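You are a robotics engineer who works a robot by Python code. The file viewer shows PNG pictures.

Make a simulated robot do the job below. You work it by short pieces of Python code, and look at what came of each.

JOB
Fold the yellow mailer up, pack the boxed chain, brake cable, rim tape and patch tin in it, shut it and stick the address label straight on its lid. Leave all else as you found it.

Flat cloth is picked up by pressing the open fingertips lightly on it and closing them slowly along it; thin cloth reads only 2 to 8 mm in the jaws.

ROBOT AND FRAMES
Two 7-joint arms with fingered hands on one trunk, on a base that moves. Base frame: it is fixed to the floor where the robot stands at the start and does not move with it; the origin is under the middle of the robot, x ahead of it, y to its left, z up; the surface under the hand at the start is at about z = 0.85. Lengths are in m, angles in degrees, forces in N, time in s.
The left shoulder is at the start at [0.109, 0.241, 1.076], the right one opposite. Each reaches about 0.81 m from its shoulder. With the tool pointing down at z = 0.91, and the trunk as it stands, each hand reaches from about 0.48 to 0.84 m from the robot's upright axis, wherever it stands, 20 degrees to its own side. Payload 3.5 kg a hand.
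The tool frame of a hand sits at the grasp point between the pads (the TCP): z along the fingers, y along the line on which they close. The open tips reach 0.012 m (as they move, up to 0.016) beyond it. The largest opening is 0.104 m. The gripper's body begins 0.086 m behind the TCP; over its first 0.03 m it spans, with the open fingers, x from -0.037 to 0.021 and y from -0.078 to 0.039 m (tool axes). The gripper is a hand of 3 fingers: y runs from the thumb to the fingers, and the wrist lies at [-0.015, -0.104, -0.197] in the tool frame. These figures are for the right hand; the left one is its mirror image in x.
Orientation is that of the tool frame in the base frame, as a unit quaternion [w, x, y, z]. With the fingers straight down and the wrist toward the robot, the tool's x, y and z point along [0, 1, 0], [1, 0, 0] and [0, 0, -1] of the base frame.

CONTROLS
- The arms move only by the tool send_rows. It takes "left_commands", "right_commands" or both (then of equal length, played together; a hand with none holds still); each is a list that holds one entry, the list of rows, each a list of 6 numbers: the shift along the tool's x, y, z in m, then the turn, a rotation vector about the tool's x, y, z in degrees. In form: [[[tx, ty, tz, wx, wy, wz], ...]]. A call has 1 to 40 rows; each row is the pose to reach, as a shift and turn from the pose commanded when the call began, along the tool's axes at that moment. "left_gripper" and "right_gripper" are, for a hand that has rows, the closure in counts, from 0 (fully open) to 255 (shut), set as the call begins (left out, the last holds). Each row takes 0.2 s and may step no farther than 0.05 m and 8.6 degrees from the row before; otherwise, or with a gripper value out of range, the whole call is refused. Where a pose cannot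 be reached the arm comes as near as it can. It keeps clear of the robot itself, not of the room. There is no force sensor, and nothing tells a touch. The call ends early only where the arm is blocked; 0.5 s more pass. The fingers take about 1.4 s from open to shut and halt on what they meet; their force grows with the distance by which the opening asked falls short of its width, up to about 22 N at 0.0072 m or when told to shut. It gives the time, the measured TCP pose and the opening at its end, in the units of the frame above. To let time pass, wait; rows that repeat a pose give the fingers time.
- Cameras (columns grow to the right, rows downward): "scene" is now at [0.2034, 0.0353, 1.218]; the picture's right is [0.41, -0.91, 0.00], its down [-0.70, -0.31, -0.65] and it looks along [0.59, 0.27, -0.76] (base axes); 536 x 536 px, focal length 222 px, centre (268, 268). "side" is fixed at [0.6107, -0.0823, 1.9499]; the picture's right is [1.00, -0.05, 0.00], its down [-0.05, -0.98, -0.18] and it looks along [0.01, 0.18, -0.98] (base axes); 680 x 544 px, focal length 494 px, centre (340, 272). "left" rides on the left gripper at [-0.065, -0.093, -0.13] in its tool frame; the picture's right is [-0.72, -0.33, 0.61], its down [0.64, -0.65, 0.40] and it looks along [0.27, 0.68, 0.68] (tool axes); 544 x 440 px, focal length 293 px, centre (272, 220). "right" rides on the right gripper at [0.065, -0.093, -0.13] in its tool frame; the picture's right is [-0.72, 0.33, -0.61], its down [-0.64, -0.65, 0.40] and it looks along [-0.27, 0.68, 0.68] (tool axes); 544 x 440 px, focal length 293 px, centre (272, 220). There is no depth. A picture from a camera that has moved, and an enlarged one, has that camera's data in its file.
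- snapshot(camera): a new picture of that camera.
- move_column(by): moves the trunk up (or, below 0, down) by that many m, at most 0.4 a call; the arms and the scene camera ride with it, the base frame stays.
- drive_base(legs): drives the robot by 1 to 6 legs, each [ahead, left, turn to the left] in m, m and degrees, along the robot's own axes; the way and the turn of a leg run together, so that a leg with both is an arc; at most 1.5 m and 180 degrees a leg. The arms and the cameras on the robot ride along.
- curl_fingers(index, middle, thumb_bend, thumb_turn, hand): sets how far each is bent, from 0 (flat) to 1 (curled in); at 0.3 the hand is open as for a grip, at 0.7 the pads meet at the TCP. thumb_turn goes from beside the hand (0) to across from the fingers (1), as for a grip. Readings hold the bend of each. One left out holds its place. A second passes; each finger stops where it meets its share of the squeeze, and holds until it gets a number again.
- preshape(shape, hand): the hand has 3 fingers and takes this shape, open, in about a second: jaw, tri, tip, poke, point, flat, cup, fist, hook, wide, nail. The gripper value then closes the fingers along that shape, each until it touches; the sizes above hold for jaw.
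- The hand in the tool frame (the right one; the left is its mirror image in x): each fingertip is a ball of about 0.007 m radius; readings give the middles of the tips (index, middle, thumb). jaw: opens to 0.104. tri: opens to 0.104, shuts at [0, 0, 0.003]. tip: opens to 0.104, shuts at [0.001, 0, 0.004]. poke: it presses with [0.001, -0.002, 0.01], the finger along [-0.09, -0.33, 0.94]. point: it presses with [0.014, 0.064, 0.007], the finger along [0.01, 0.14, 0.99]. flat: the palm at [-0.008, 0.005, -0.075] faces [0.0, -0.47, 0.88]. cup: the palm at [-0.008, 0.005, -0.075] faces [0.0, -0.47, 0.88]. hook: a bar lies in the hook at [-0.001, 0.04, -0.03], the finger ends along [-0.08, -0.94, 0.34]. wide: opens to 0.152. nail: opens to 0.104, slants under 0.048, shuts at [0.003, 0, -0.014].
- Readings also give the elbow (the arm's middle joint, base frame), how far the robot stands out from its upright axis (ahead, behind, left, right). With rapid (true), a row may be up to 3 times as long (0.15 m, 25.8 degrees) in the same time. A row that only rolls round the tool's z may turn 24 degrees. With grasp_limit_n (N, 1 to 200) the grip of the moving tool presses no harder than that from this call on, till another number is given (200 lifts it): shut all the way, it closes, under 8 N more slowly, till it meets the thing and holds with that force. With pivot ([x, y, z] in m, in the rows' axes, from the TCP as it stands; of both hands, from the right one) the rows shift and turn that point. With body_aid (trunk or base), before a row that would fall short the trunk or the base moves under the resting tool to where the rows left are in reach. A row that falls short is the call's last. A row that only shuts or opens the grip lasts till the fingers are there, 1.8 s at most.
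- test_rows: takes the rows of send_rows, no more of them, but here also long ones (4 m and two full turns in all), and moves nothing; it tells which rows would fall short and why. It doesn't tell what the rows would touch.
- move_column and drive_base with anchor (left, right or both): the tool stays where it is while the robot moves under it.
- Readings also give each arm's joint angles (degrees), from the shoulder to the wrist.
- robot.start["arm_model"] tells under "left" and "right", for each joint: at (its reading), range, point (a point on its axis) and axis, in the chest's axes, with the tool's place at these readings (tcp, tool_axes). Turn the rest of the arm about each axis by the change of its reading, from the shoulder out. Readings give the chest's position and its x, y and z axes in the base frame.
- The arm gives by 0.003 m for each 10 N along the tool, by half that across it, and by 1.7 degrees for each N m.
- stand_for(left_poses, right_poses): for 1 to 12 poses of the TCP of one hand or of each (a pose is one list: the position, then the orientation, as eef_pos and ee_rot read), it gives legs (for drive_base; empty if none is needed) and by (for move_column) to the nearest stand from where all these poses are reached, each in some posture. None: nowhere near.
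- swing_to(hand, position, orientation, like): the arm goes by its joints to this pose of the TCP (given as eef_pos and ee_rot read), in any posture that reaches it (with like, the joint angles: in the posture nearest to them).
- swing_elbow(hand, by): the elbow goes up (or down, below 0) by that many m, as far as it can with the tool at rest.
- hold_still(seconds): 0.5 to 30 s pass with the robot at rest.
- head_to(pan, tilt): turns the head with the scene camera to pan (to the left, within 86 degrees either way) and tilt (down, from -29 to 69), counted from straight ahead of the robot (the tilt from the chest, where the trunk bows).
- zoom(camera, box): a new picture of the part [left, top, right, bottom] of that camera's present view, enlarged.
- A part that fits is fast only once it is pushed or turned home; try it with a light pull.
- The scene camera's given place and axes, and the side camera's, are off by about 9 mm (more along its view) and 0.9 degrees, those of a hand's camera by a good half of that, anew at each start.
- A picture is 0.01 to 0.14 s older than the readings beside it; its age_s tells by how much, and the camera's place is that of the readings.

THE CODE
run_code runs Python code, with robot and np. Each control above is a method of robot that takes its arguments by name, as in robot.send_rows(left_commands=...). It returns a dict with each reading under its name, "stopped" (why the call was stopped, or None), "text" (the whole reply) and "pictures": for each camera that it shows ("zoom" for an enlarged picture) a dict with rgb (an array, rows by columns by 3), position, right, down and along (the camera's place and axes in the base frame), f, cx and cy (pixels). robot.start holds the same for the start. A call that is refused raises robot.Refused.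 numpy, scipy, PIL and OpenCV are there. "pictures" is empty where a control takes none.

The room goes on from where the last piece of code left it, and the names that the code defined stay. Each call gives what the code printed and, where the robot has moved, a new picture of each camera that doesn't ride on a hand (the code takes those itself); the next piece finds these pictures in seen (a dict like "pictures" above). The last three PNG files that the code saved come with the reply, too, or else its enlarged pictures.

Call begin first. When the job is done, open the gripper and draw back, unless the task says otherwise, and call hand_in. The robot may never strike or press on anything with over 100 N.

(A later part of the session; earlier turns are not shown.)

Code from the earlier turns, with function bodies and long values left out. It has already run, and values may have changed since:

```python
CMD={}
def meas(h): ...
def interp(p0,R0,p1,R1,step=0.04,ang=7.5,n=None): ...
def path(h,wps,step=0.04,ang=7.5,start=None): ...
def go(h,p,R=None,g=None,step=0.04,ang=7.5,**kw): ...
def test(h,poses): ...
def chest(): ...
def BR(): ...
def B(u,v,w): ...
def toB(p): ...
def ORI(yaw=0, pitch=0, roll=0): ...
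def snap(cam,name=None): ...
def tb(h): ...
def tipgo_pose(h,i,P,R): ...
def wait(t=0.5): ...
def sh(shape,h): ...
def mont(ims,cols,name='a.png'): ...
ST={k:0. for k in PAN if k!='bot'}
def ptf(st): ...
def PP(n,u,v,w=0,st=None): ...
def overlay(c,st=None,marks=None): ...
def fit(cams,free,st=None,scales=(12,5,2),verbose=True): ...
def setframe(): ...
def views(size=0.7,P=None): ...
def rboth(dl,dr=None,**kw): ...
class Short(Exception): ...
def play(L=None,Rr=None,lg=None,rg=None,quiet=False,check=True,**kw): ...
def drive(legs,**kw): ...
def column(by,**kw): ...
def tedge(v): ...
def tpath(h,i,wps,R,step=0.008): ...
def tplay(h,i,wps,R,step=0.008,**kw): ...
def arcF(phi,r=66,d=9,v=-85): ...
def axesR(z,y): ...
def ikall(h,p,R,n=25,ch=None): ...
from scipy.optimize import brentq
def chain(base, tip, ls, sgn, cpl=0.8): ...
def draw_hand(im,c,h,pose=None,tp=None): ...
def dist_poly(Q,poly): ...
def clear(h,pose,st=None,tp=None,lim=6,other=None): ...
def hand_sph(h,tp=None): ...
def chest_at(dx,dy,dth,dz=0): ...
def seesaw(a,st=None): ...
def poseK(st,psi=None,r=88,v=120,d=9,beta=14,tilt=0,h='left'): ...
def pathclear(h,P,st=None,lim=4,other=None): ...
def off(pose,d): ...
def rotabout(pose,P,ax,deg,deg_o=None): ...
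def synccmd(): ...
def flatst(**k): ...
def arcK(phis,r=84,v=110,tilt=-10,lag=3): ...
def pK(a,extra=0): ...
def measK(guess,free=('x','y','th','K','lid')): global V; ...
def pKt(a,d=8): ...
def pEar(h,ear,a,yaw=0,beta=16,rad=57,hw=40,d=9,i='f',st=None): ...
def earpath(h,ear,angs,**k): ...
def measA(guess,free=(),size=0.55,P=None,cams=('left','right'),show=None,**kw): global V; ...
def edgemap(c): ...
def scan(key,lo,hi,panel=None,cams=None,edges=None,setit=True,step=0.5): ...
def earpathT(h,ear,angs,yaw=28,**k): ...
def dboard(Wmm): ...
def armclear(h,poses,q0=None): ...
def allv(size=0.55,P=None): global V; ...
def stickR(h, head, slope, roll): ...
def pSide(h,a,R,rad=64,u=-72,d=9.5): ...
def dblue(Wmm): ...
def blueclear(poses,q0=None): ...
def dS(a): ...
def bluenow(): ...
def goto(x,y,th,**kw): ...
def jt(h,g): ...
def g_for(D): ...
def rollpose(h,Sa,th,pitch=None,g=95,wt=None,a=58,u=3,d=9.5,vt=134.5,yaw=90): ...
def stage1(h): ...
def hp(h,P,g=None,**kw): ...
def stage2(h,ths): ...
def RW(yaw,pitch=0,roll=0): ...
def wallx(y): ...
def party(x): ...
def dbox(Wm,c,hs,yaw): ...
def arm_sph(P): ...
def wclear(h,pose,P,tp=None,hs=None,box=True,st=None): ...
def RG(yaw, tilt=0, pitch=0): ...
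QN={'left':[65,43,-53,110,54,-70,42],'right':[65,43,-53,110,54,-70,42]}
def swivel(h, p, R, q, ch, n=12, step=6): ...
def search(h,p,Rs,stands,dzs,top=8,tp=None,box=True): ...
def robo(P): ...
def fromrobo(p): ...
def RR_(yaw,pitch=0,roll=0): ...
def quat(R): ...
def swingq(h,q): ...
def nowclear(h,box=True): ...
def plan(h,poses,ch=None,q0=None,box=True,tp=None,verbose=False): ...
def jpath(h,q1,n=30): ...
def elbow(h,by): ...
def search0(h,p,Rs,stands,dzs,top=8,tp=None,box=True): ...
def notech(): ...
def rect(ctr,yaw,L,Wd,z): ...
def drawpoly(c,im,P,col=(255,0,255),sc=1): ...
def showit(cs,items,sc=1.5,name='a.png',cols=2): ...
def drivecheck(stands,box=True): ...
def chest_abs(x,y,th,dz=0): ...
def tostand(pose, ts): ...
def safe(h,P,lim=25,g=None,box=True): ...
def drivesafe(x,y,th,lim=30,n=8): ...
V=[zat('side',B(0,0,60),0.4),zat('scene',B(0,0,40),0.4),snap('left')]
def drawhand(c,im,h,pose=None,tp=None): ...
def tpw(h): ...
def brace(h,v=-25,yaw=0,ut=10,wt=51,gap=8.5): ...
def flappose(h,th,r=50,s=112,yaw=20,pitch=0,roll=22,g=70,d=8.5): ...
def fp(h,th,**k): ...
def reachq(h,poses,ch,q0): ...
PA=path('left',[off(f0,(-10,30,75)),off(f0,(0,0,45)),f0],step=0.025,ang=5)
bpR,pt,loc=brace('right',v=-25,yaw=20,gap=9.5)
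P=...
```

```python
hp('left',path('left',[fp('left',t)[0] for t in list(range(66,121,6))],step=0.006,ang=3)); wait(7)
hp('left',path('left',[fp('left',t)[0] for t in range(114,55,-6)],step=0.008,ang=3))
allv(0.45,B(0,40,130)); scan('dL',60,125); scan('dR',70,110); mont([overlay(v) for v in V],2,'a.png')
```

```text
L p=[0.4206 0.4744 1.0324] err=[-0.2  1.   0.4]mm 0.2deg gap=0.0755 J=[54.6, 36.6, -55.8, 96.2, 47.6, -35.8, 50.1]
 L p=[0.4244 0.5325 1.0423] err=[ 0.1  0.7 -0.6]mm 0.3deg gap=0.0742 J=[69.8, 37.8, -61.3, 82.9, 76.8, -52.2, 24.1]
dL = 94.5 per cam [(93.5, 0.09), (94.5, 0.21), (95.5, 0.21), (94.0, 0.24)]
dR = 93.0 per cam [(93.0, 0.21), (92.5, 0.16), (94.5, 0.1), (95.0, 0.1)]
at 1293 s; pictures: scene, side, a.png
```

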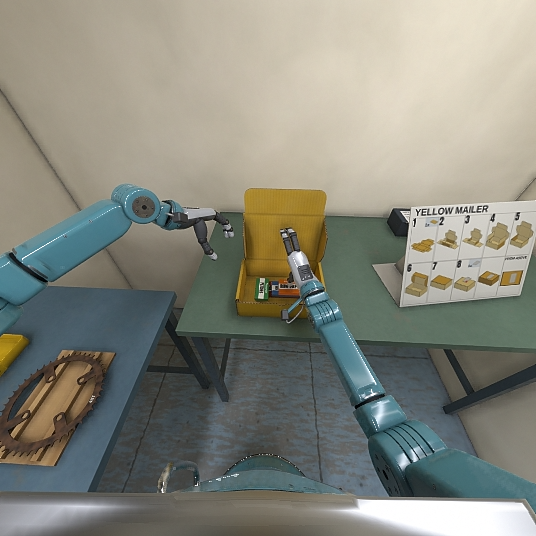

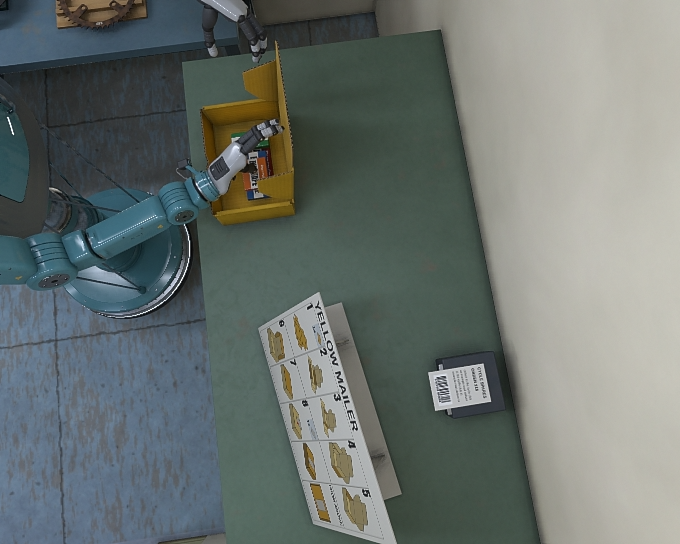

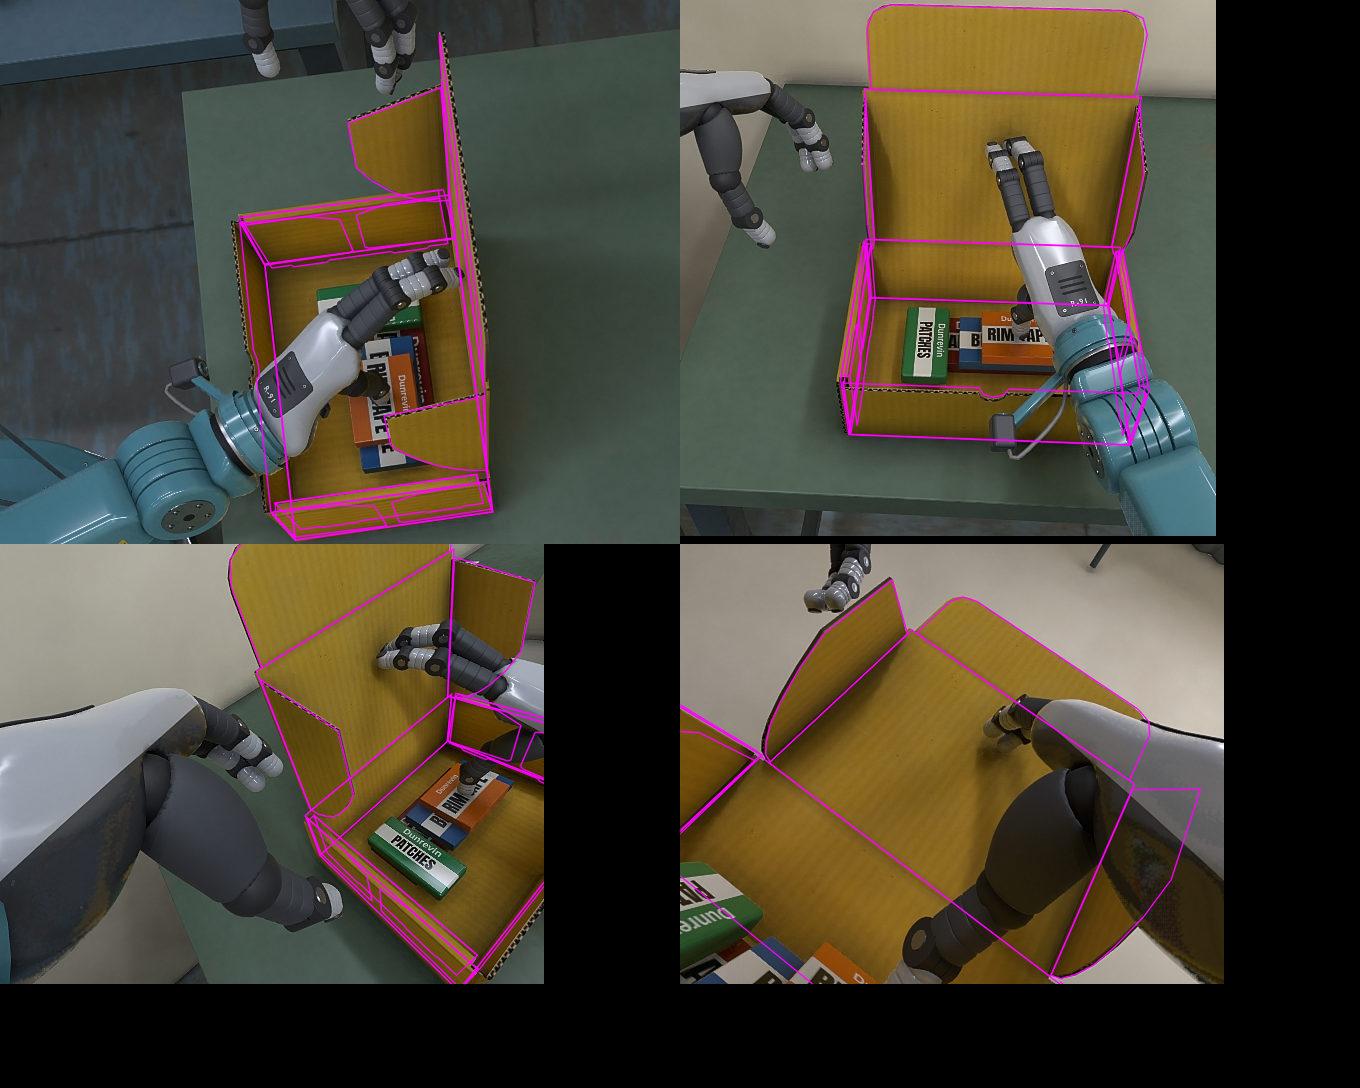

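```python
def tuckpose(h,ph,a=52,v=45,yaw=-15,g=100,d=8.5):
    s2=dict(ST); s2['tuck']=ph; R=ORI(yaw,np.interp(ph,[0,50,100],[14,12,15])); T=jt(h,g); Rf,tf=ptf(s2)['tuck']; nrm=Rf[:,2]
    pose=tipgo_pose(h,(T[0]+T[1])/2,PP('tuck',320.4+a,v,-d,s2),R); lead=abs((R@(T[1]-T[0]))@nrm)/2
    return (pose[0]-nrm*lead,R),s2
for ph in (-18,0,30,60,80,100):
    pose,s2=tuckpose('left',ph); print(ph,toB(pose[0]).round(0),clear('left',pose,s2,jt('left',100),lim=12,other=(*meas('right'),tpw('right'))),clear('right',meas('right'),s2,lim=8))
t0_=tuckpose('left',-18)[0]
PA=path('left',[(B(-10,200,300),ORI(-15,14)),off(t0_,(-20,30,60)),off(t0_,(0,0,45)),t0_],step=0.025,ang=5); PF=[tuckpose('left',t)[0] for t in range(-12,101,6)]
print(plan('left',PA+PF,box=False),test('left',(PA+PF)[:40]),{k:v for p_ in PA for k,v in clear('left',p_,None,jt('left',100),lim=10).items()})
```

```text
-18 [ 93.  53. 277.] {'idx1-tuck': 7.4, 'idx2-tuck': -5.8, 'idx3-tuck': -2.5, 'mid2-tuck': 3.2, 'mid3-tuck': 3.2} {'mid3-lid': 2.4}
0 [ 79.  53. 284.] {'idx1-tuck': 10.1, 'idx2-tuck': 1.2, 'idx3-tuck': -0.8, 'mid2-tuck': 10.0, 'mid3-tuck': 3.6} {'mid3-lid': 2.4}
30 [ 51.  53. 286.] {'idx2-tuck': 10.6, 'idx3-tuck': -0.8, 'mid3-tuck': 3.2} {'mid3-lid': 2.4}
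60 [ 26.  53. 272.] {'idx3-tuck': -0.8, 'mid3-tuck': 1.8} {'mid3-lid': 2.4}
80 [ 15.  53. 256.] {'idx3-tuck': -0.8, 'mid3-tuck': 0.4} {'mid3-lid': 2.4}
100 [ 11.  53. 237.] {'idx3-tuck': -0.5, 'mid3-tuck': -0.8} {'mid3-lid': 2.4}
({'board': 375, 'wall': 346, 'part': 999, 'disp': 576, 'table': 265}, np.float64(0.1), array([ 81.,  20., -74.,  95.,  35., -72.,  58.]), array([0.14, 0.69, 1.2 ])) every row is in reach
left fingertips at the last pose, as now bent (base frame): [[0.473, 0.404, 1.098], [0.476, 0.421, 1.098], [0.387, 0.424, 1.075]] {}
at 1293 s; pictures: scene, side
```

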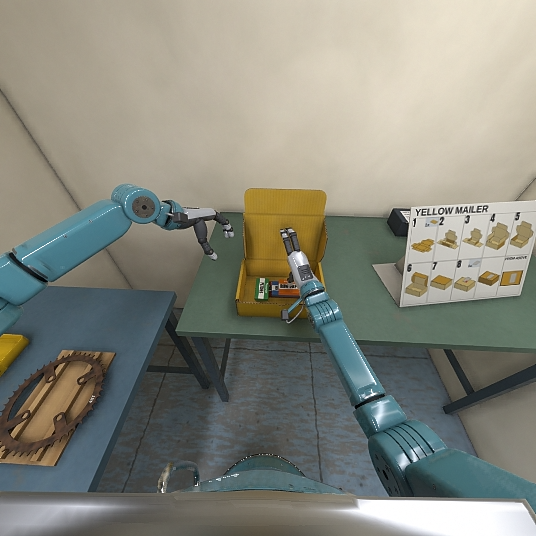

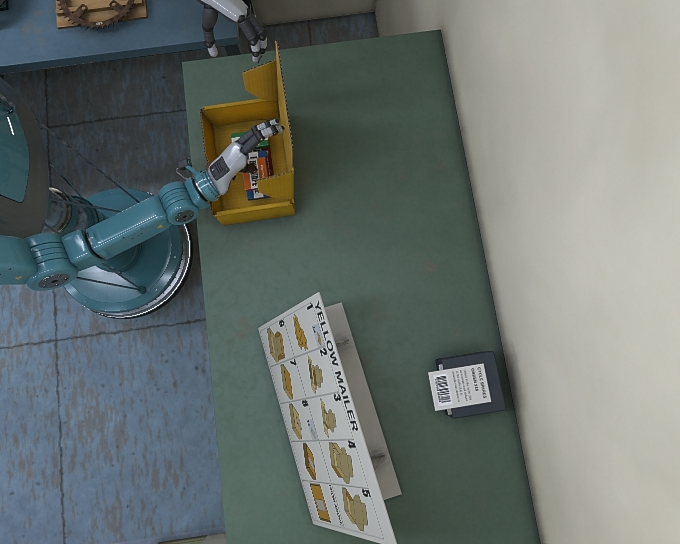

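```python
hp('left',PA,g=100); print(tb('left'))
hp('left',path('left',[tuckpose('left',t)[0] for t in range(-12,61,6)],step=0.006,ang=3)); ST['tuck']=58
allv(0.45,B(0,0,150)); ST.update(fit(V,['lid'])); scan('tuck',30,80); mont([overlay(v) for v in V],2,'a.png')
```

```text
L p=[0.512  0.4237 1.1268] err=[ 0.5 -0.9 -0.1]mm 0.3deg gap=0.0625 J=[87.7, 10.5, -71.6, 67.6, 44.3, -62.4, 42.2]
[[128.9  36.6 282.9]
 [134.2  52.  282.3]
 [ 57.   61.9 264. ]]
 L p=[0.4465 0.4194 1.1247] err=[1.8 1.4 2.8]mm 0.6deg gap=0.0634 J=[85.1, 17.3, -71.5, 88.4, 40.9, -73.1, 52.4]
{'lid': -1.3} inl 0.35
tuck = 51.5 per cam [(53.0, 0.15), (51.0, 0.19), (51.5, 0.23), (55.0, 0.03)]
at 1300 s; pictures: scene, side, a.png
```

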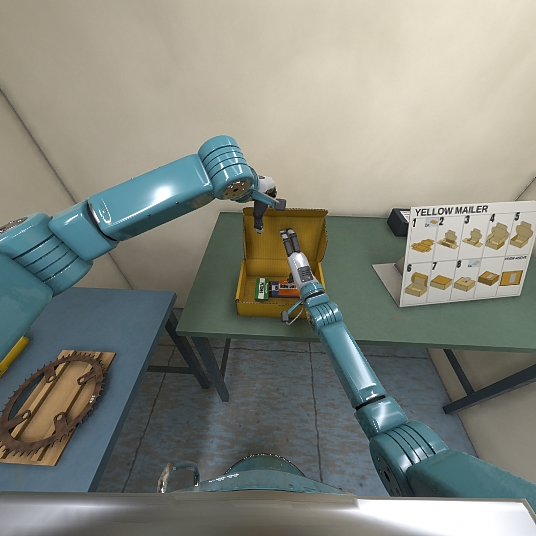

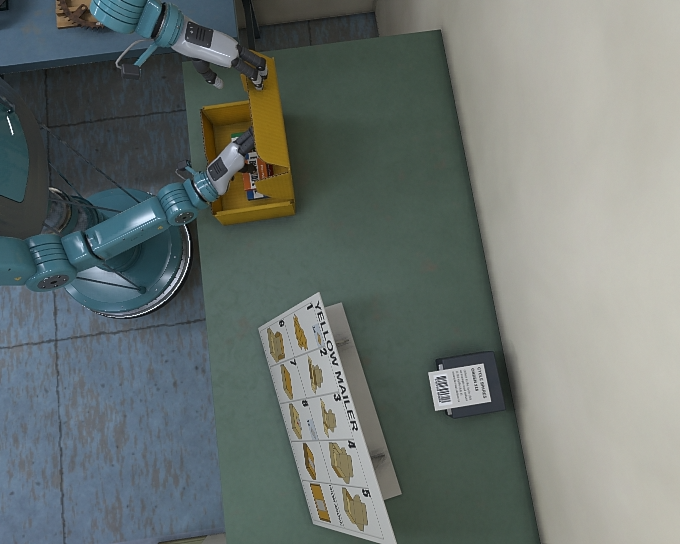

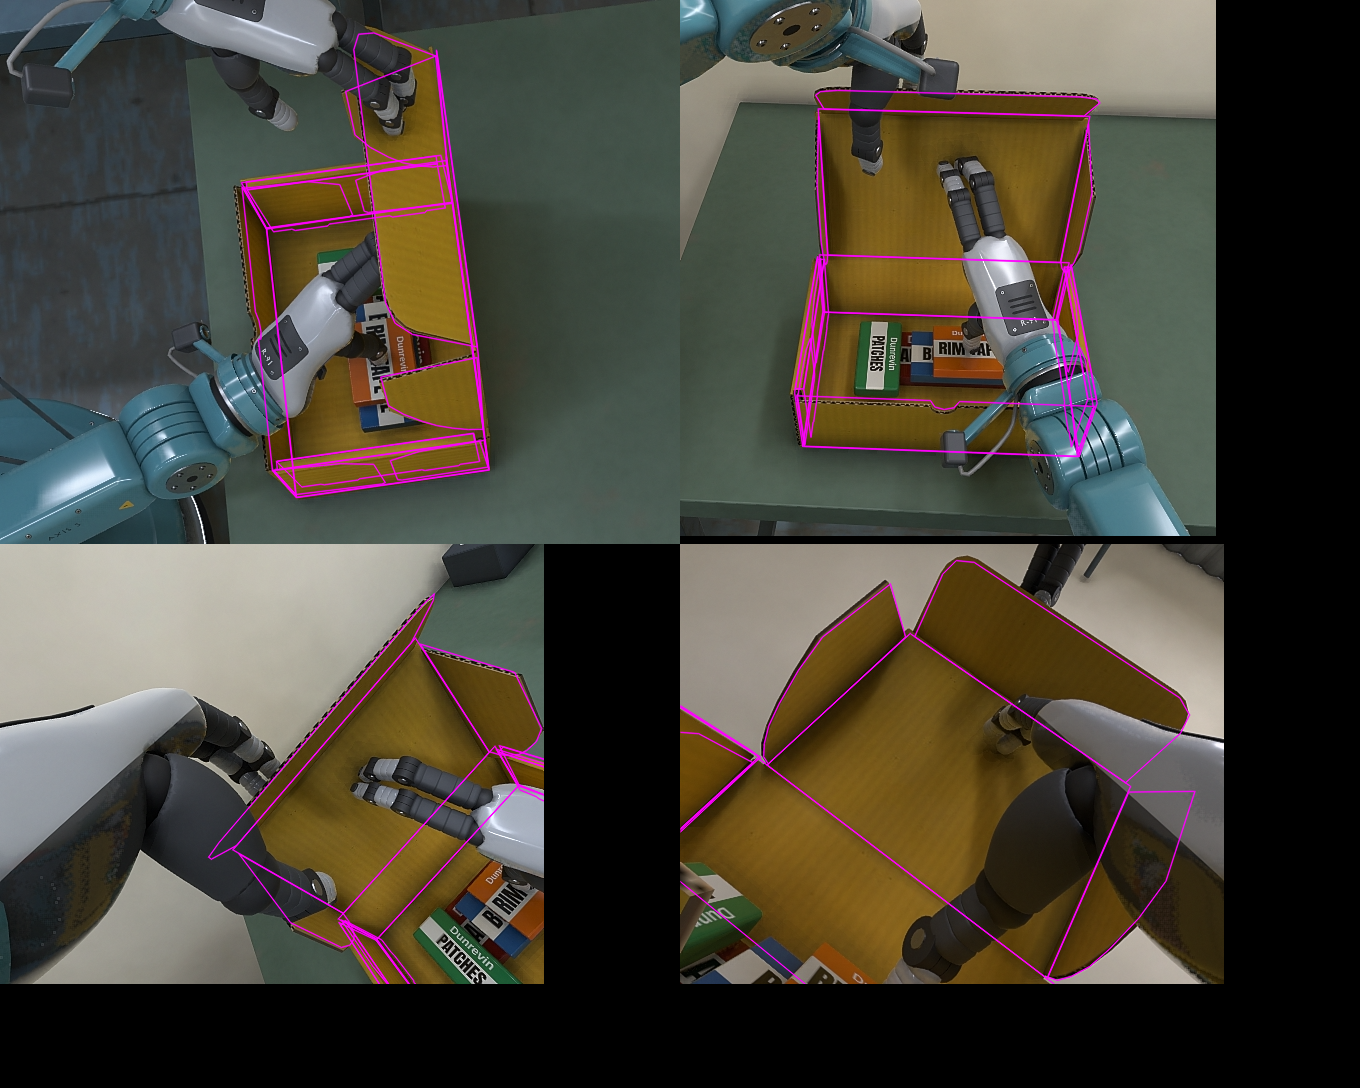

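```python
hp('left',path('left',[tuckpose('left',t)[0] for t in range(66,109,6)],step=0.007,ang=3))
V1=[snap('scene'),snap('left'),snap('right')]
hp('left',path('left',[tuckpose('left',t)[0] for t in range(102,29,-6)],step=0.012,ang=3))
V=V1; ST['tuck']=100; scan('tuck',80,120); im1=[overlay(v) for v in V1[1:]]
allv(0.45,B(0,0,150)); scan('tuck',30,90); mont(im1+[overlay(v) for v in V],2,'a.png')
```

```text
L p=[0.4268 0.4164 1.0824] err=[-0.6  0.3  3.3]mm 0.6deg gap=0.0612 J=[79.8, 20.6, -74.7, 96.0, 32.9, -70.9, 58.9]
 L p=[0.4669 0.4218 1.1349] err=[ 0.4  1.6 -0.6]mm 0.2deg gap=0.0634 J=[87.6, 15.3, -71.7, 81.8, 43.8, -70.7, 48.8]
tuck = 106.5 per cam [(110.0, 0.12), (106.5, 0.18), (105.0, 0.14)]
tuck = 67.0 per cam [(61.5, 0.1), (67.0, 0.25), (67.0, 0.23), (37.5, 0.05)]
at 1305 s; pictures: scene, side, a.png
```

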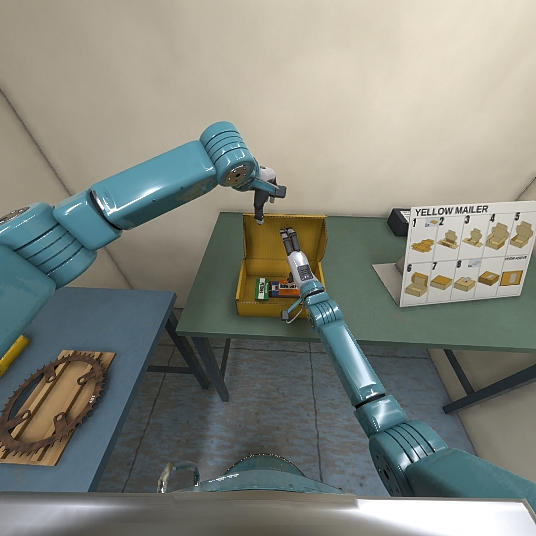

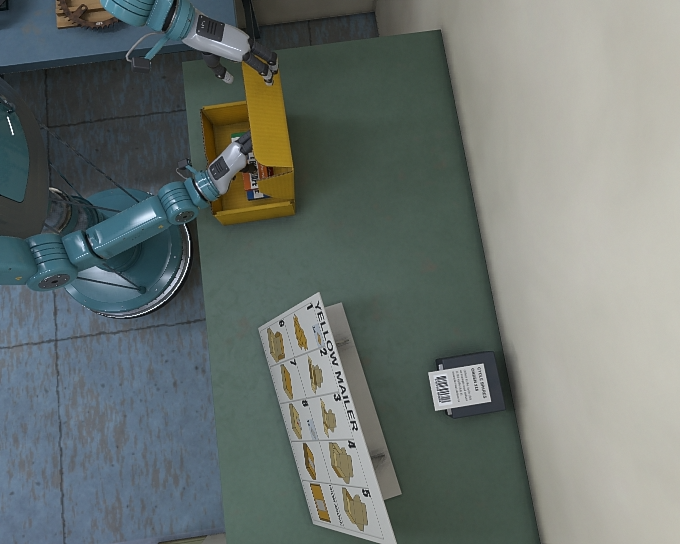

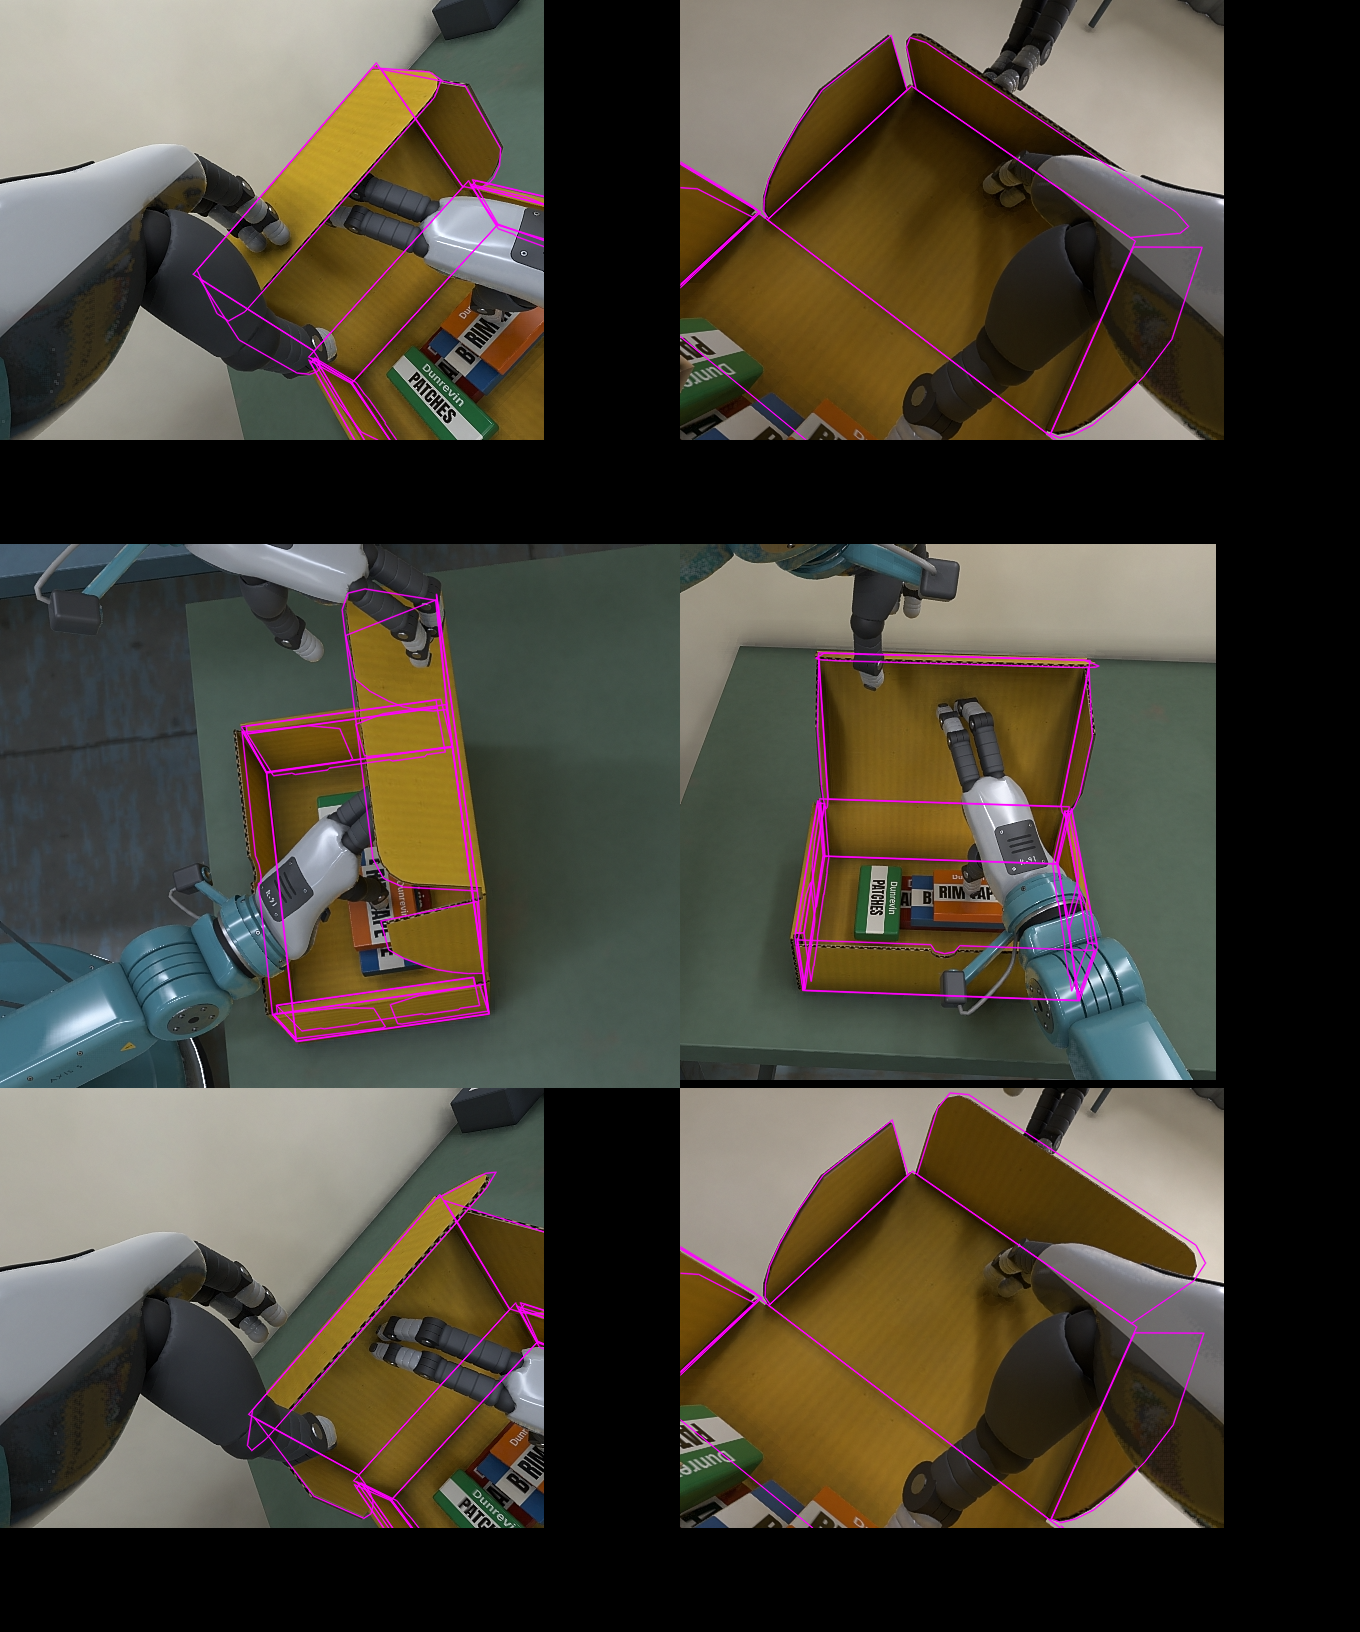

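```python
cur=CMD['left']; go('left',*off(cur,(-15,0,45)),step=0.015,quiet=True); go('left',B(-20,190,300),ORI(-25,14))
P=path('right',[off(bpR,(0,0,6))],step=0.004)+path('right',[off(bpR,(-35,0,25)),off(bpR,(-70,-5,50)),off(bpR,(-115,-40,75)),off(bpR,(-110,-170,100))],step=0.015,start=off(bpR,(0,0,6)))
pc_=pathclear('right',P[6:],lim=12); print(pc_,test('right',P),plan('right',P)); assert min(list(pc_.values())+[99])>6
hp('right',P); sh('jaw','right')
allv(0.45,B(0,0,130)); ST.update(fit(V,['x','y','th','K','lid','tuck'])); scan('tuck',30,90); scan('dL',70,110); scan('dR',70,110); scan('F',80,100); mont([overlay(v) for v in V],2,'a.png')
```

```text
L p=[0.385  0.5508 1.15  ] err=[-0.2  1.3  0. ]mm 0.3deg gap=0.0634 J=[81.8, 45.9, -63.2, 108.2, 58.7, -65.8, 34.3]
{} every row is in reach
right fingertips at the last pose, as now bent (base frame): [[0.411, 0.198, 1.149], [0.419, 0.183, 1.149], [0.342, 0.158, 1.001]] ({'board': 207, 'wall': 406, 'part': 607, 'disp': 499, 'table': 61, 'box': 1}, np.float64(0.2), array([ -1.,  30.,  -6., 121.,  15.,  -9.,  15.]), array([-0.05, -0.04,  1.  ]))
 R p=[0.3901 0.1806 1.0694] err=[ 0.2 -0.9  0.5]mm 0.3deg gap=0.1519 J=[-0.5, 30.4, -6.1, 121.6, 15.0, -9.6, 15.5]
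{'x': 422.7, 'y': 362.3, 'th': 6.5, 'K': 84.4, 'lid': 0.0, 'tuck': 68.9} inl 0.58
tuck = 69.5 per cam [(75.0, 0.11), (70.0, 0.27), (69.5, 0.28), (68.0, 0.12)]
dL = 95.0 per cam [(90.0, 0.03), (95.0, 0.22), (94.5, 0.18), (104.0, 0.01)]
dR = 92.0 per cam [(92.5, 0.11), (91.0, 0.23), (90.0, 0.09), (92.5, 0.22)]
F = 87.5 per cam [(87.0, 0.15), (87.5, 0.22), (80.0, 0.0), (80.0, 0.0)]
at 1315 s; pictures: scene, side, a.png
```

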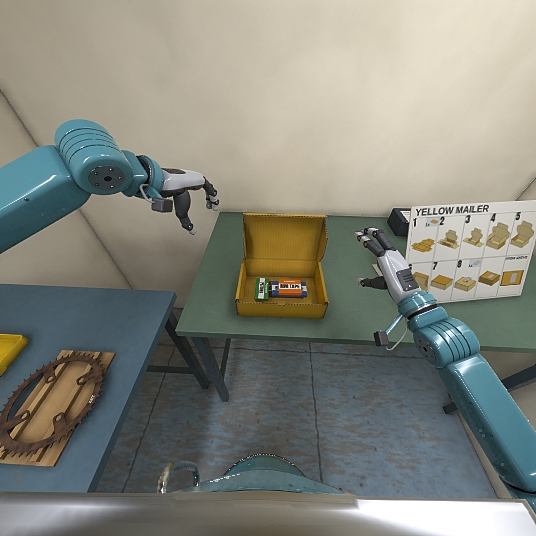

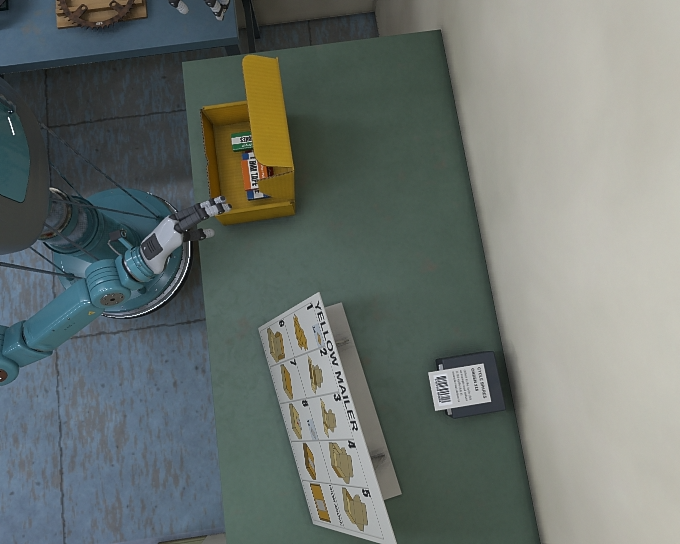

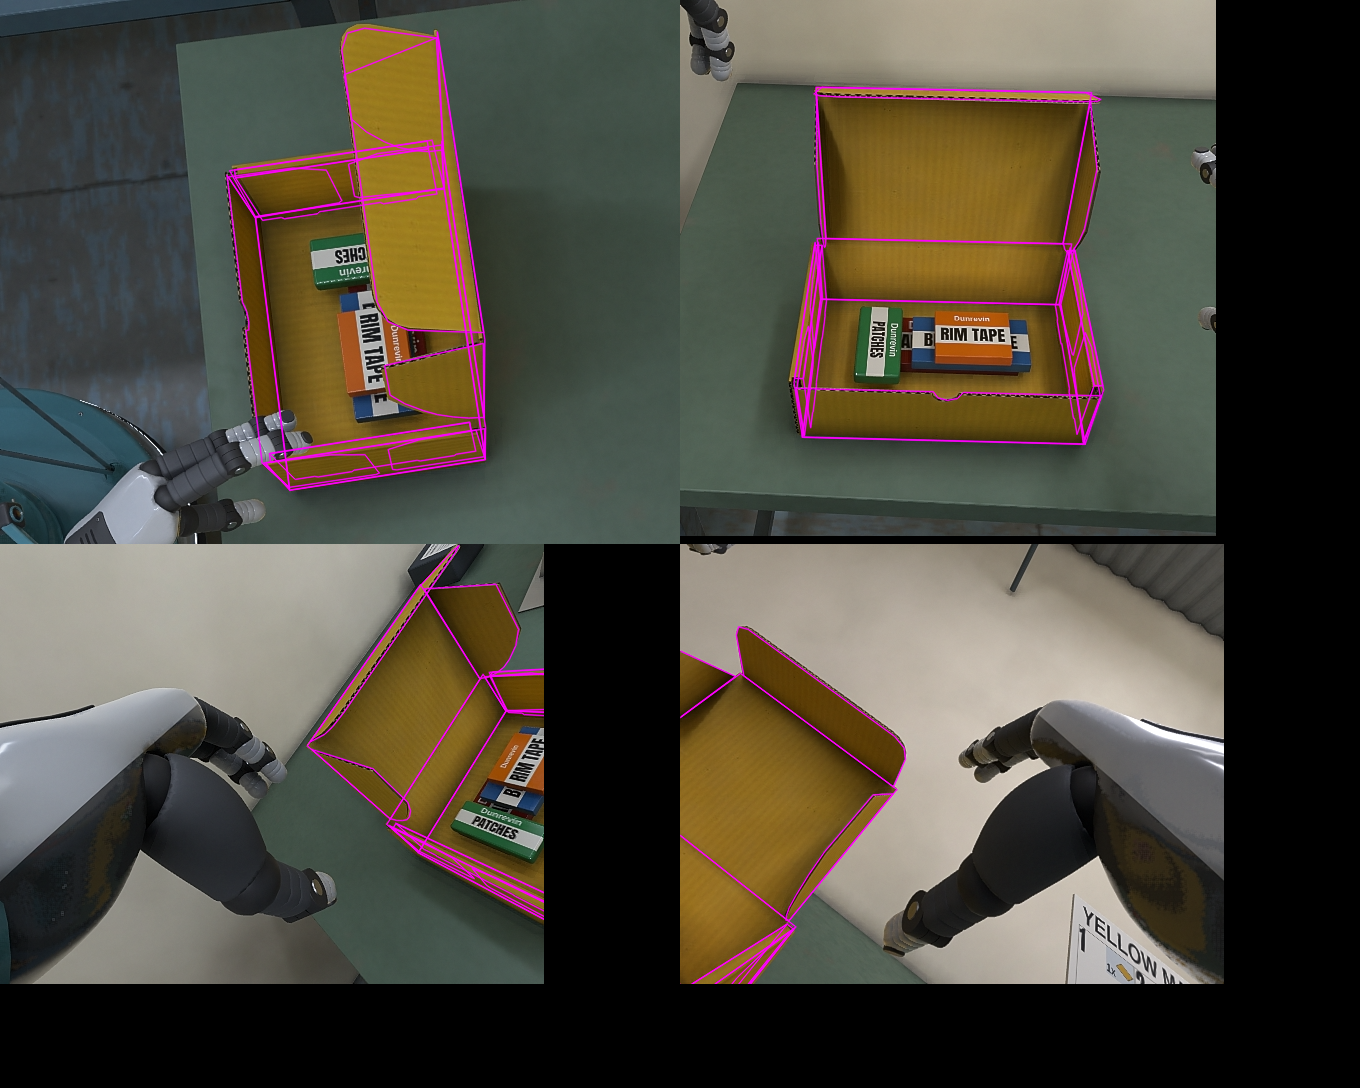

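```python
setframe()
def lidst(al,ph=None,K=None):
    s2=dict(ST); 
    if K is not None: s2['K']=K
    s2['lid']=180-al-s2['K']
    if ph is not None: s2['tuck']=ph
    return s2
def pullpose(al,s=None,pitch=None,g=20,yaw=-10,v=-5,K=None,d=7.5):
    s=np.interp(al,[35,96],[124,145]) if s is None else s; pitch=np.interp(al,[35,96],[0,-8]) if pitch is None else pitch
    s2=lidst(al,K=K); R=ORI(yaw,pitch); T=jt('left',g); nrm=ptf(s2)['lid'][0][:,2]
    pose=tipgo_pose('left',(T[0]+T[1])/2,PP('lid',162+s,v,-d,s2),R); lead=abs((R@(T[1]-T[0]))@nrm)/2
    return (pose[0]-nrm*lead,R),s2
for al in (95.6,85,70,55,40,33):
    pose,s2=pullpose(al); print(al,toB(pose[0]).round(0),clear('left',pose,s2,jt('left',20),lim=14))
l0=off(pullpose(95.6)[0],(8,0,0))
PA=path('left',[off(l0,(-10,40,85)),off(l0,(0,0,65)),l0],step=0.02,ang=5); PF=[pullpose(t)[0] for t in np.arange(95,32,-4)]
print(plan('left',PA+PF,box=False),test('left',(PA+PF)[:40]),{k:v for p_ in PA for k,v in clear('left',p_,None,jt('left',20),lim=10).items()})
def stoppose(u=None,v=-25,w=60,yaw=95,pitch=30,roll=25,g=215,K=None):
    s2=lidst(35,K=K); R=ORI(yaw,pitch,roll); T=jt('right',g)
    return tipgo_pose('right',T[0],PP('K',83+w,v,-8.5,s2),R)
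for rl in (15,25,35):
    sp=stoppose(roll=rl); print(rl,toB(sp[0]).round(0),clear('right',sp,lidst(35),jt('right',215),lim=14,other=(*pullpose(35)[0],jt('left',20))),reachq('right',[sp],chest(),QN['right']))
```

```text
95.6 [ 60.   3. 235.] {'idx2-lid': 1.5, 'idx3-lid': -1.8, 'mid2-lid': 9.0, 'mid3-lid': 1.1, 'idx2-tuck': 1.8, 'idx3-tuck': 1.3, 'mid2-tuck': 9.5, 'mid3-tuck': 7.3}
85 [ 34.   3. 232.] {'idx2-lid': 3.7, 'idx3-lid': -1.8, 'mid2-lid': 11.2, 'mid3-lid': 1.1, 'idx2-tuck': 4.4, 'idx3-tuck': 4.4, 'mid2-tuck': 12.4, 'mid3-tuck': 10.8}
70 [ -1.   3. 220.] {'idx2-lid': 7.1, 'idx3-lid': -1.8, 'mid2-lid': 13.8, 'mid3-lid': 1.0, 'idx2-tuck': 9.0, 'idx3-tuck': 9.8, 'th3-tuck': 11.6}
55 [-31.   3. 199.] {'idx2-lid': 10.0, 'idx3-lid': -1.8, 'mid3-lid': 0.6, 'th3-tuck': 8.8}
40 [-55.   3. 173.] {'idx2-lid': 12.4, 'idx3-lid': -1.8, 'mid3-lid': 0.1}
33 [-63.   2. 159.] {'idx2-lid': 13.2, 'idx3-lid': -1.8, 'mid3-lid': -0.2}
({'board': 323, 'wall': 361, 'part': 951, 'disp': 528, 'table': 226}, np.float64(2.5), array([ 81.,  10., -83.,  93.,  42., -82.,  72.]), array([0.16, 0.64, 1.19])) left hand would fall short: row 12 (row 12: the arm is stretched; short by 0.008 m and 0.0 degrees; another posture of the arm reaches the last pose; with body_aid the robot looks for a place from which the rows are in reach)
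left fingertips at the last pose, as now bent (base frame): [[0.401, 0.35, 1.008], [0.401, 0.367, 1.008], [0.323, 0.361, 1.009]] {'idx3-lid': 6.3, 'mid3-lid': 9.2, 'idx3-tuck': 9.0, 'mid3-tuck': 8.5, 'idx2-lid': 9.5, 'idx2-tuck': 10.0}
15 [103. -39.  55.] {'idx1-K': 12.9, 'idx2-K': -0.3, 'idx3-K': -0.8, 'th1-K': 6.1, 'th2-K': 5.6, 'th3-K': 5.1, 'idx1-lid': 12.5, 'idx2-lid': 0.8, 'idx3-lid': 1.1, 'th1-lid': 6.8, 'th2-lid': 7.8} (np.float64(114.1), 6, [72, 5, -46, 8, 112, -81, -95], [0.21, 0.11, 1.14])
25 [102. -40.  55.] {'idx2-K': 2.4, 'idx3-K': -0.8, 'th1-K': 8.8, 'th2-K': 4.8, 'th3-K': 2.4, 'idx2-lid': 3.7, 'idx3-lid': 3.7, 'th1-lid': 9.7, 'th2-lid': 10.7} (np.float64(131.9), 17, [68, 9, -45, 19, 110, -82, -81], [0.21, 0.14, 1.17])
35 [101. -40.  54.] {'idx2-K': 5.0, 'idx3-K': -0.8, 'mid3-K': 14.0, 'th1-K': 11.3, 'th2-K': 3.8, 'th3-K': -0.3, 'idx2-lid': 6.5, 'idx3-lid': 6.5, 'th1-lid': 12.5, 'th2-lid': 13.2} (np.float64(146.9), 17, [68, 9, -45, 19, 110, -85, -72], [0.21, 0.14, 1.17])
at 1315 s; pictures: scene, side
```

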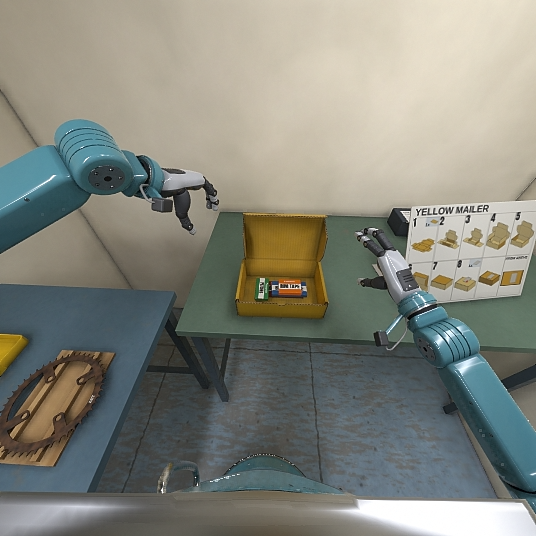

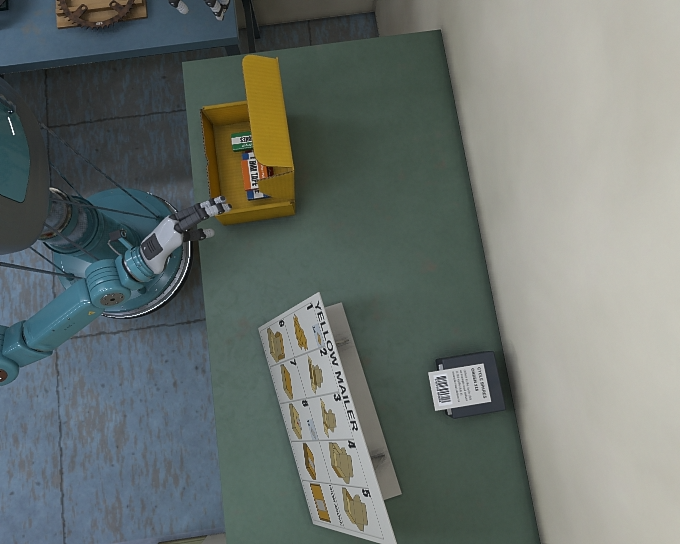

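```python
VA=-30
def wedge(al,ph,a=38,g=135,yaw=-12,v=VA,K=None,d=6.0,df=7.5):
    s2=lidst(al,ph,K); T=jt('left',g); Pt=PP('tuck',320.4+a,v,-d,s2); Rl,tl=ptf(s2)['lid']
    def f(pt):
        pose=tipgo_pose('left',T[2],Pt,ORI(yaw,pt)); loc=((T[:2]@pose[1].T+pose[0])*1000-tl)@Rl; return loc[:,2].max()+df,pose,loc
    pt=brentq(lambda x:f(x)[0],-30,80); _,pose,loc=f(pt)
    return pose,s2,round(pt,1),round(loc[:,0].mean()-162)
for al,ph in ((35,60),(35,70),(33,85),(30,100),(24,100),(17,100),(14,100)):
    pose,s2,pt,s_=wedge(al,ph,K=86); print(al,ph,pt,s_,toB(pose[0]).round(0),'tip',toB(PP('tuck',392,0,0,s2)).round(0),clear('left',pose,s2,jt('left',135),lim=6))
def stoppose(v=-45,w=62,yaw=68,pitch=3,roll=10,g=0,K=86):
    s2=lidst(35,K=K); R=ORI(yaw,pitch,roll); T=jt('right',g)
    return tipgo_pose('right',T[0],PP('K',83+w,v,-8.0,s2),R)
sp=stoppose(); print(toB(sp[0]).round(0),clear('right',sp,lidst(35,K=86),jt('right',0),lim=20,other=(*wedge(35,70,K=86)[0],jt('left',135))))
LP=[pullpose(t,v=VA)[0] for t in (95,70,50,35)]+[wedge(30,100,K=86)[0],wedge(15,100,K=86)[0],(B(-75,0,90),ORI(-12,15))]
for ts in [(-0.12,0.27,6),(-0.09,0.27,6),(-0.09,0.25,14),(-0.06,0.27,8),(-0.06,0.30,14)]:
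    for dz in (0,0.04):
        ch=chest_abs(*ts,dz); print(ts,dz,reachq('left',LP,ch,[81,30,-70,100,50,-70,50]),reachq('right',[off(sp,(0,0,80)),sp],ch,QN['right']))
```

```text
35 60 3.1 132 [-47. -36. 166.] tip [-106.    0.  141.] {'idx3-lid': -1.8, 'mid3-lid': 0.3, 'th3-tuck': -3.3}
35 70 7.4 129 [-45. -36. 162.] tip [-100.    0.  131.] {'idx3-lid': -1.8, 'mid3-lid': 0.3, 'th3-tuck': -3.3}
33 85 13.8 124 [-42. -36. 152.] tip [-88.   0. 111.] {'idx3-lid': -1.8, 'mid3-lid': 0.2, 'th3-tuck': -3.3}
30 100 18.1 115 [-38. -36. 139.] tip [-73.   0.  93.] {'idx3-lid': -1.8, 'mid3-lid': 0.0, 'th3-tuck': -3.3}
24 100 23.8 114 [-43. -36. 126.] tip [-74.   0.  76.] {'idx3-lid': -1.8, 'mid3-lid': -0.3, 'th3-tuck': -3.3}
17 100 30.4 114 [-48. -35. 109.] tip [-72.   0.  56.] {'idx3-lid': -1.8, 'mid3-lid': -0.7, 'th3-tuck': -3.3}
14 100 33.2 114 [-49. -35. 102.] tip [-70.   0.  48.] {'th2-F': 4.1, 'th3-F': -0.5, 'idx3-lid': -1.8, 'mid3-lid': -0.9, 'th3-tuck': -3.3}
[  79. -101.   63.] {'idx1-K': 12.8, 'idx2-K': -1.2, 'idx3-K': -1.3, 'mid2-K': 18.1, 'mid3-K': 14.4, 'idx1-lid': 11.4, 'idx2-lid': -0.8, 'idx3-lid': -0.8, 'mid2-lid': 18.7, 'mid3-lid': 18.7, 'th2-SR': 19.8}
(-0.12, 0.27, 6) 0 (np.float64(0.1), 28, [68, 28, -93, 116, 10, -78, 85], [0.14, 0.66, 1.14]) (np.float64(20.0), 3, [77, -3, -56, 5, 96, -66, -72], [0.24, 0.07, 1.17])
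(-0.12, 0.27, 6) 0.04 (np.float64(0.1), 29, [62, 27, -94, 109, 5, -73, 86], [0.13, 0.65, 1.16]) (np.float64(36.9), 3, [72, -3, -57, 5, 98, -62, -74], [0.23, 0.07, 1.19])
(-0.09, 0.27, 6) 0 (np.float64(0.1), 22, [68, 29, -96, 122, 8, -83, 88], [0.17, 0.66, 1.13]) (np.float64(0.1), 26, [71, 6, -58, 28, 93, -66, -59], [0.27, 0.06, 1.16])
(-0.09, 0.27, 6) 0.04 (np.float64(0.1), 29, [62, 28, -97, 115, 3, -77, 89], [0.15, 0.65, 1.15]) (np.float64(12.0), 3, [72, -3, -56, 5, 97, -63, -74], [0.26, 0.08, 1.19])
(-0.09, 0.25, 14) 0 (np.float64(0.1), 24, [69, 24, -95, 116, 10, -76, 83], [0.13, 0.65, 1.13]) (np.float64(0.0), 45, [65, 22, -58, 51, 91, -63, -45], [0.29, 0.0, 1.13])
(-0.09, 0.25, 14) 0.04 (np.float64(0.1), 23, [63, 23, -96, 110, 5, -71, 83], [0.11, 0.64, 1.15]) (np.float64(0.2), 34, [63, 16, -57, 36, 94, -61, -55], [0.28, 0.03, 1.17])
(-0.06, 0.27, 8) 0 (np.float64(0.1), 19, [68, 27, -99, 125, 6, -86, 90], [0.19, 0.66, 1.13]) (np.float64(0.0), 42, [64, 19, -60, 55, 90, -63, -43], [0.29, -0.0, 1.13])
(-0.06, 0.27, 8) 0.04 (np.float64(0.1), 25, [62, 27, -100, 119, 1, -81, 91], [0.17, 0.66, 1.15]) (np.float64(0.1), 37, [62, 14, -60, 43, 92, -61, -53], [0.28, 0.03, 1.16])
(-0.06, 0.3, 14) 0 (np.float64(0.1), 20, [71, 15, -101, 118, 9, -85, 90], [0.18, 0.66, 1.14]) (np.float64(0.1), 47, [59, 34, -57, 68, 92, -62, -40], [0.3, -0.01, 1.12])
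(-0.06, 0.3, 14) 0.04 (np.float64(0.1), 20, [65, 15, -102, 111, 4, -79, 90], [0.16, 0.66, 1.15]) (np.float64(0.0), 50, [56, 30, -58, 59, 93, -59, -47], [0.29, 0.01, 1.15])
at 1315 s; pictures: none, as the robot has not moved
```

```python
safe('right',path('right',[(B(-40,-200,290),ORI(45,25))],step=0.03,ang=6),g=0)
go('left',B(-60,170,330),ORI(-20,14),g=20)
drivesafe(-0.08,0.26,12)
l0=off(pullpose(95.6,v=VA)[0],(8,0,0))
PA=path('left',[off(l0,(-30,60,85)),off(l0,(0,0,65)),l0],step=0.02,ang=5)
pc_={k:v for p_ in PA for k,v in clear('left',p_,None,lim=6,other=meas('right')).items()}; print(pc_,test('left',PA)); assert not pc_
hp('left',PA)
hp('left',path('left',[pullpose(t,v=VA)[0] for t in np.arange(95,69,-2.5)],step=0.008,ang=3)); ST.update(lidst(71))
allv(0.45,B(0,0,110)); ST.update(fit(V,['x','y','th','K','lid'])); mont([overlay(v) for v in V],2,'a.png')
```

```text
({'board': 196, 'wall': 483, 'part': 477, 'disp': 486, 'table': 214, 'box': 76}, np.float64(0.1), array([ 58.,  66., -42., 108.,  92., -46., -13.]), array([ 0.09, -0.15,  1.2 ]))
 R p=[0.4062 0.1584 1.1417] err=[ 0.7 -0.7  1.7]mm 0.2deg gap=0.0981 J=[55.2, 63.6, -37.4, 107.5, 90.1, -48.9, -12.8]
 L p=[0.3448 0.5261 1.1793] err=[ 0.8  1.6 -0.7]mm 0.2deg gap=0.096 J=[86.5, 44.5, -63.4, 118.6, 55.3, -77.5, 49.4]
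drive clearance 59 ('left', 'box', array([-0.1 ,  0.28,  7.4 ]))
base [-0.0773, 0.2626, 12.0] None stands [0.592, 0.24, 0.505, 0.578]
{'idx3-lid': 5.9, 'idx3-tuck': 5.0} every row is in reach
left fingertips at the last pose, as now bent (base frame): [[0.546, 0.338, 1.075], [0.547, 0.355, 1.075], [0.437, 0.351, 1.091]]
Traceback (most recent call last):
  File "code181", line 6, in <module>
    pc_={k:v for p_ in PA for k,v in clear('left',p_,None,lim=6,other=meas('right')).items()}; print(pc_,test('left',PA)); assert not pc_
                                                                                                                                  ^^^^^^^
AssertionError
at 1320 s; pictures: scene, side
```

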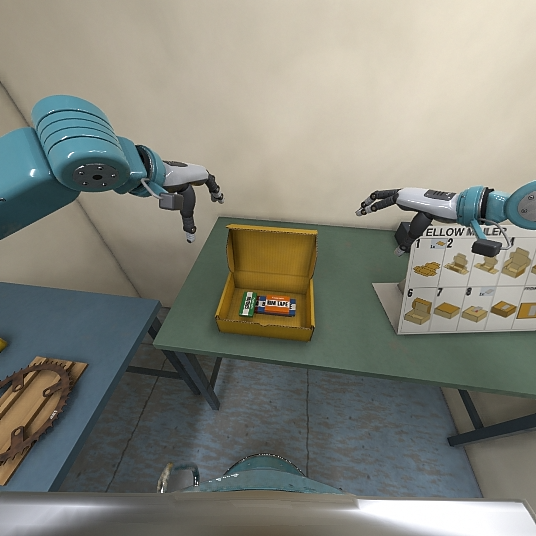

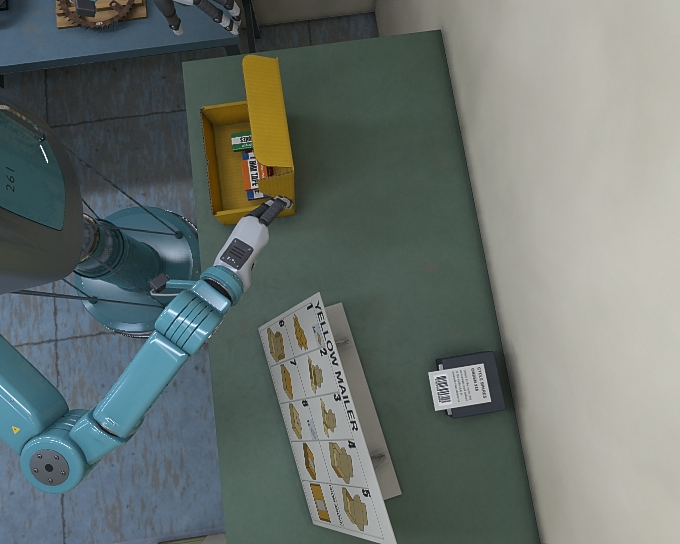

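```python
hp('left',PA)
hp('left',path('left',[pullpose(t,v=VA)[0] for t in np.arange(95,69,-2.5)],step=0.008,ang=3)); ST.update(lidst(71))
allv(0.45,B(0,0,110)); ST.update(fit(V,['x','y','th','K','lid'])); mont([overlay(v) for v in V],2,'a.png')
```

```text
L p=[0.492  0.3475 1.0862] err=[-1.2 -0.1  0.7]mm 0.3deg gap=0.096 J=[89.5, 3.3, -74.5, 67.3, 57.8, -81.4, 46.3]
 L p=[0.4234 0.3393 1.0706] err=[-0.4 -0.5  0.6]mm 0.2deg gap=0.0948 J=[86.1, 11.9, -77.3, 93.5, 52.8, -86.3, 62.3]
{'x': 423.9, 'y': 361.6, 'th': 6.0, 'K': 86.6, 'lid': 21.4} inl 0.6
at 1326 s; pictures: scene, side, a.png
```

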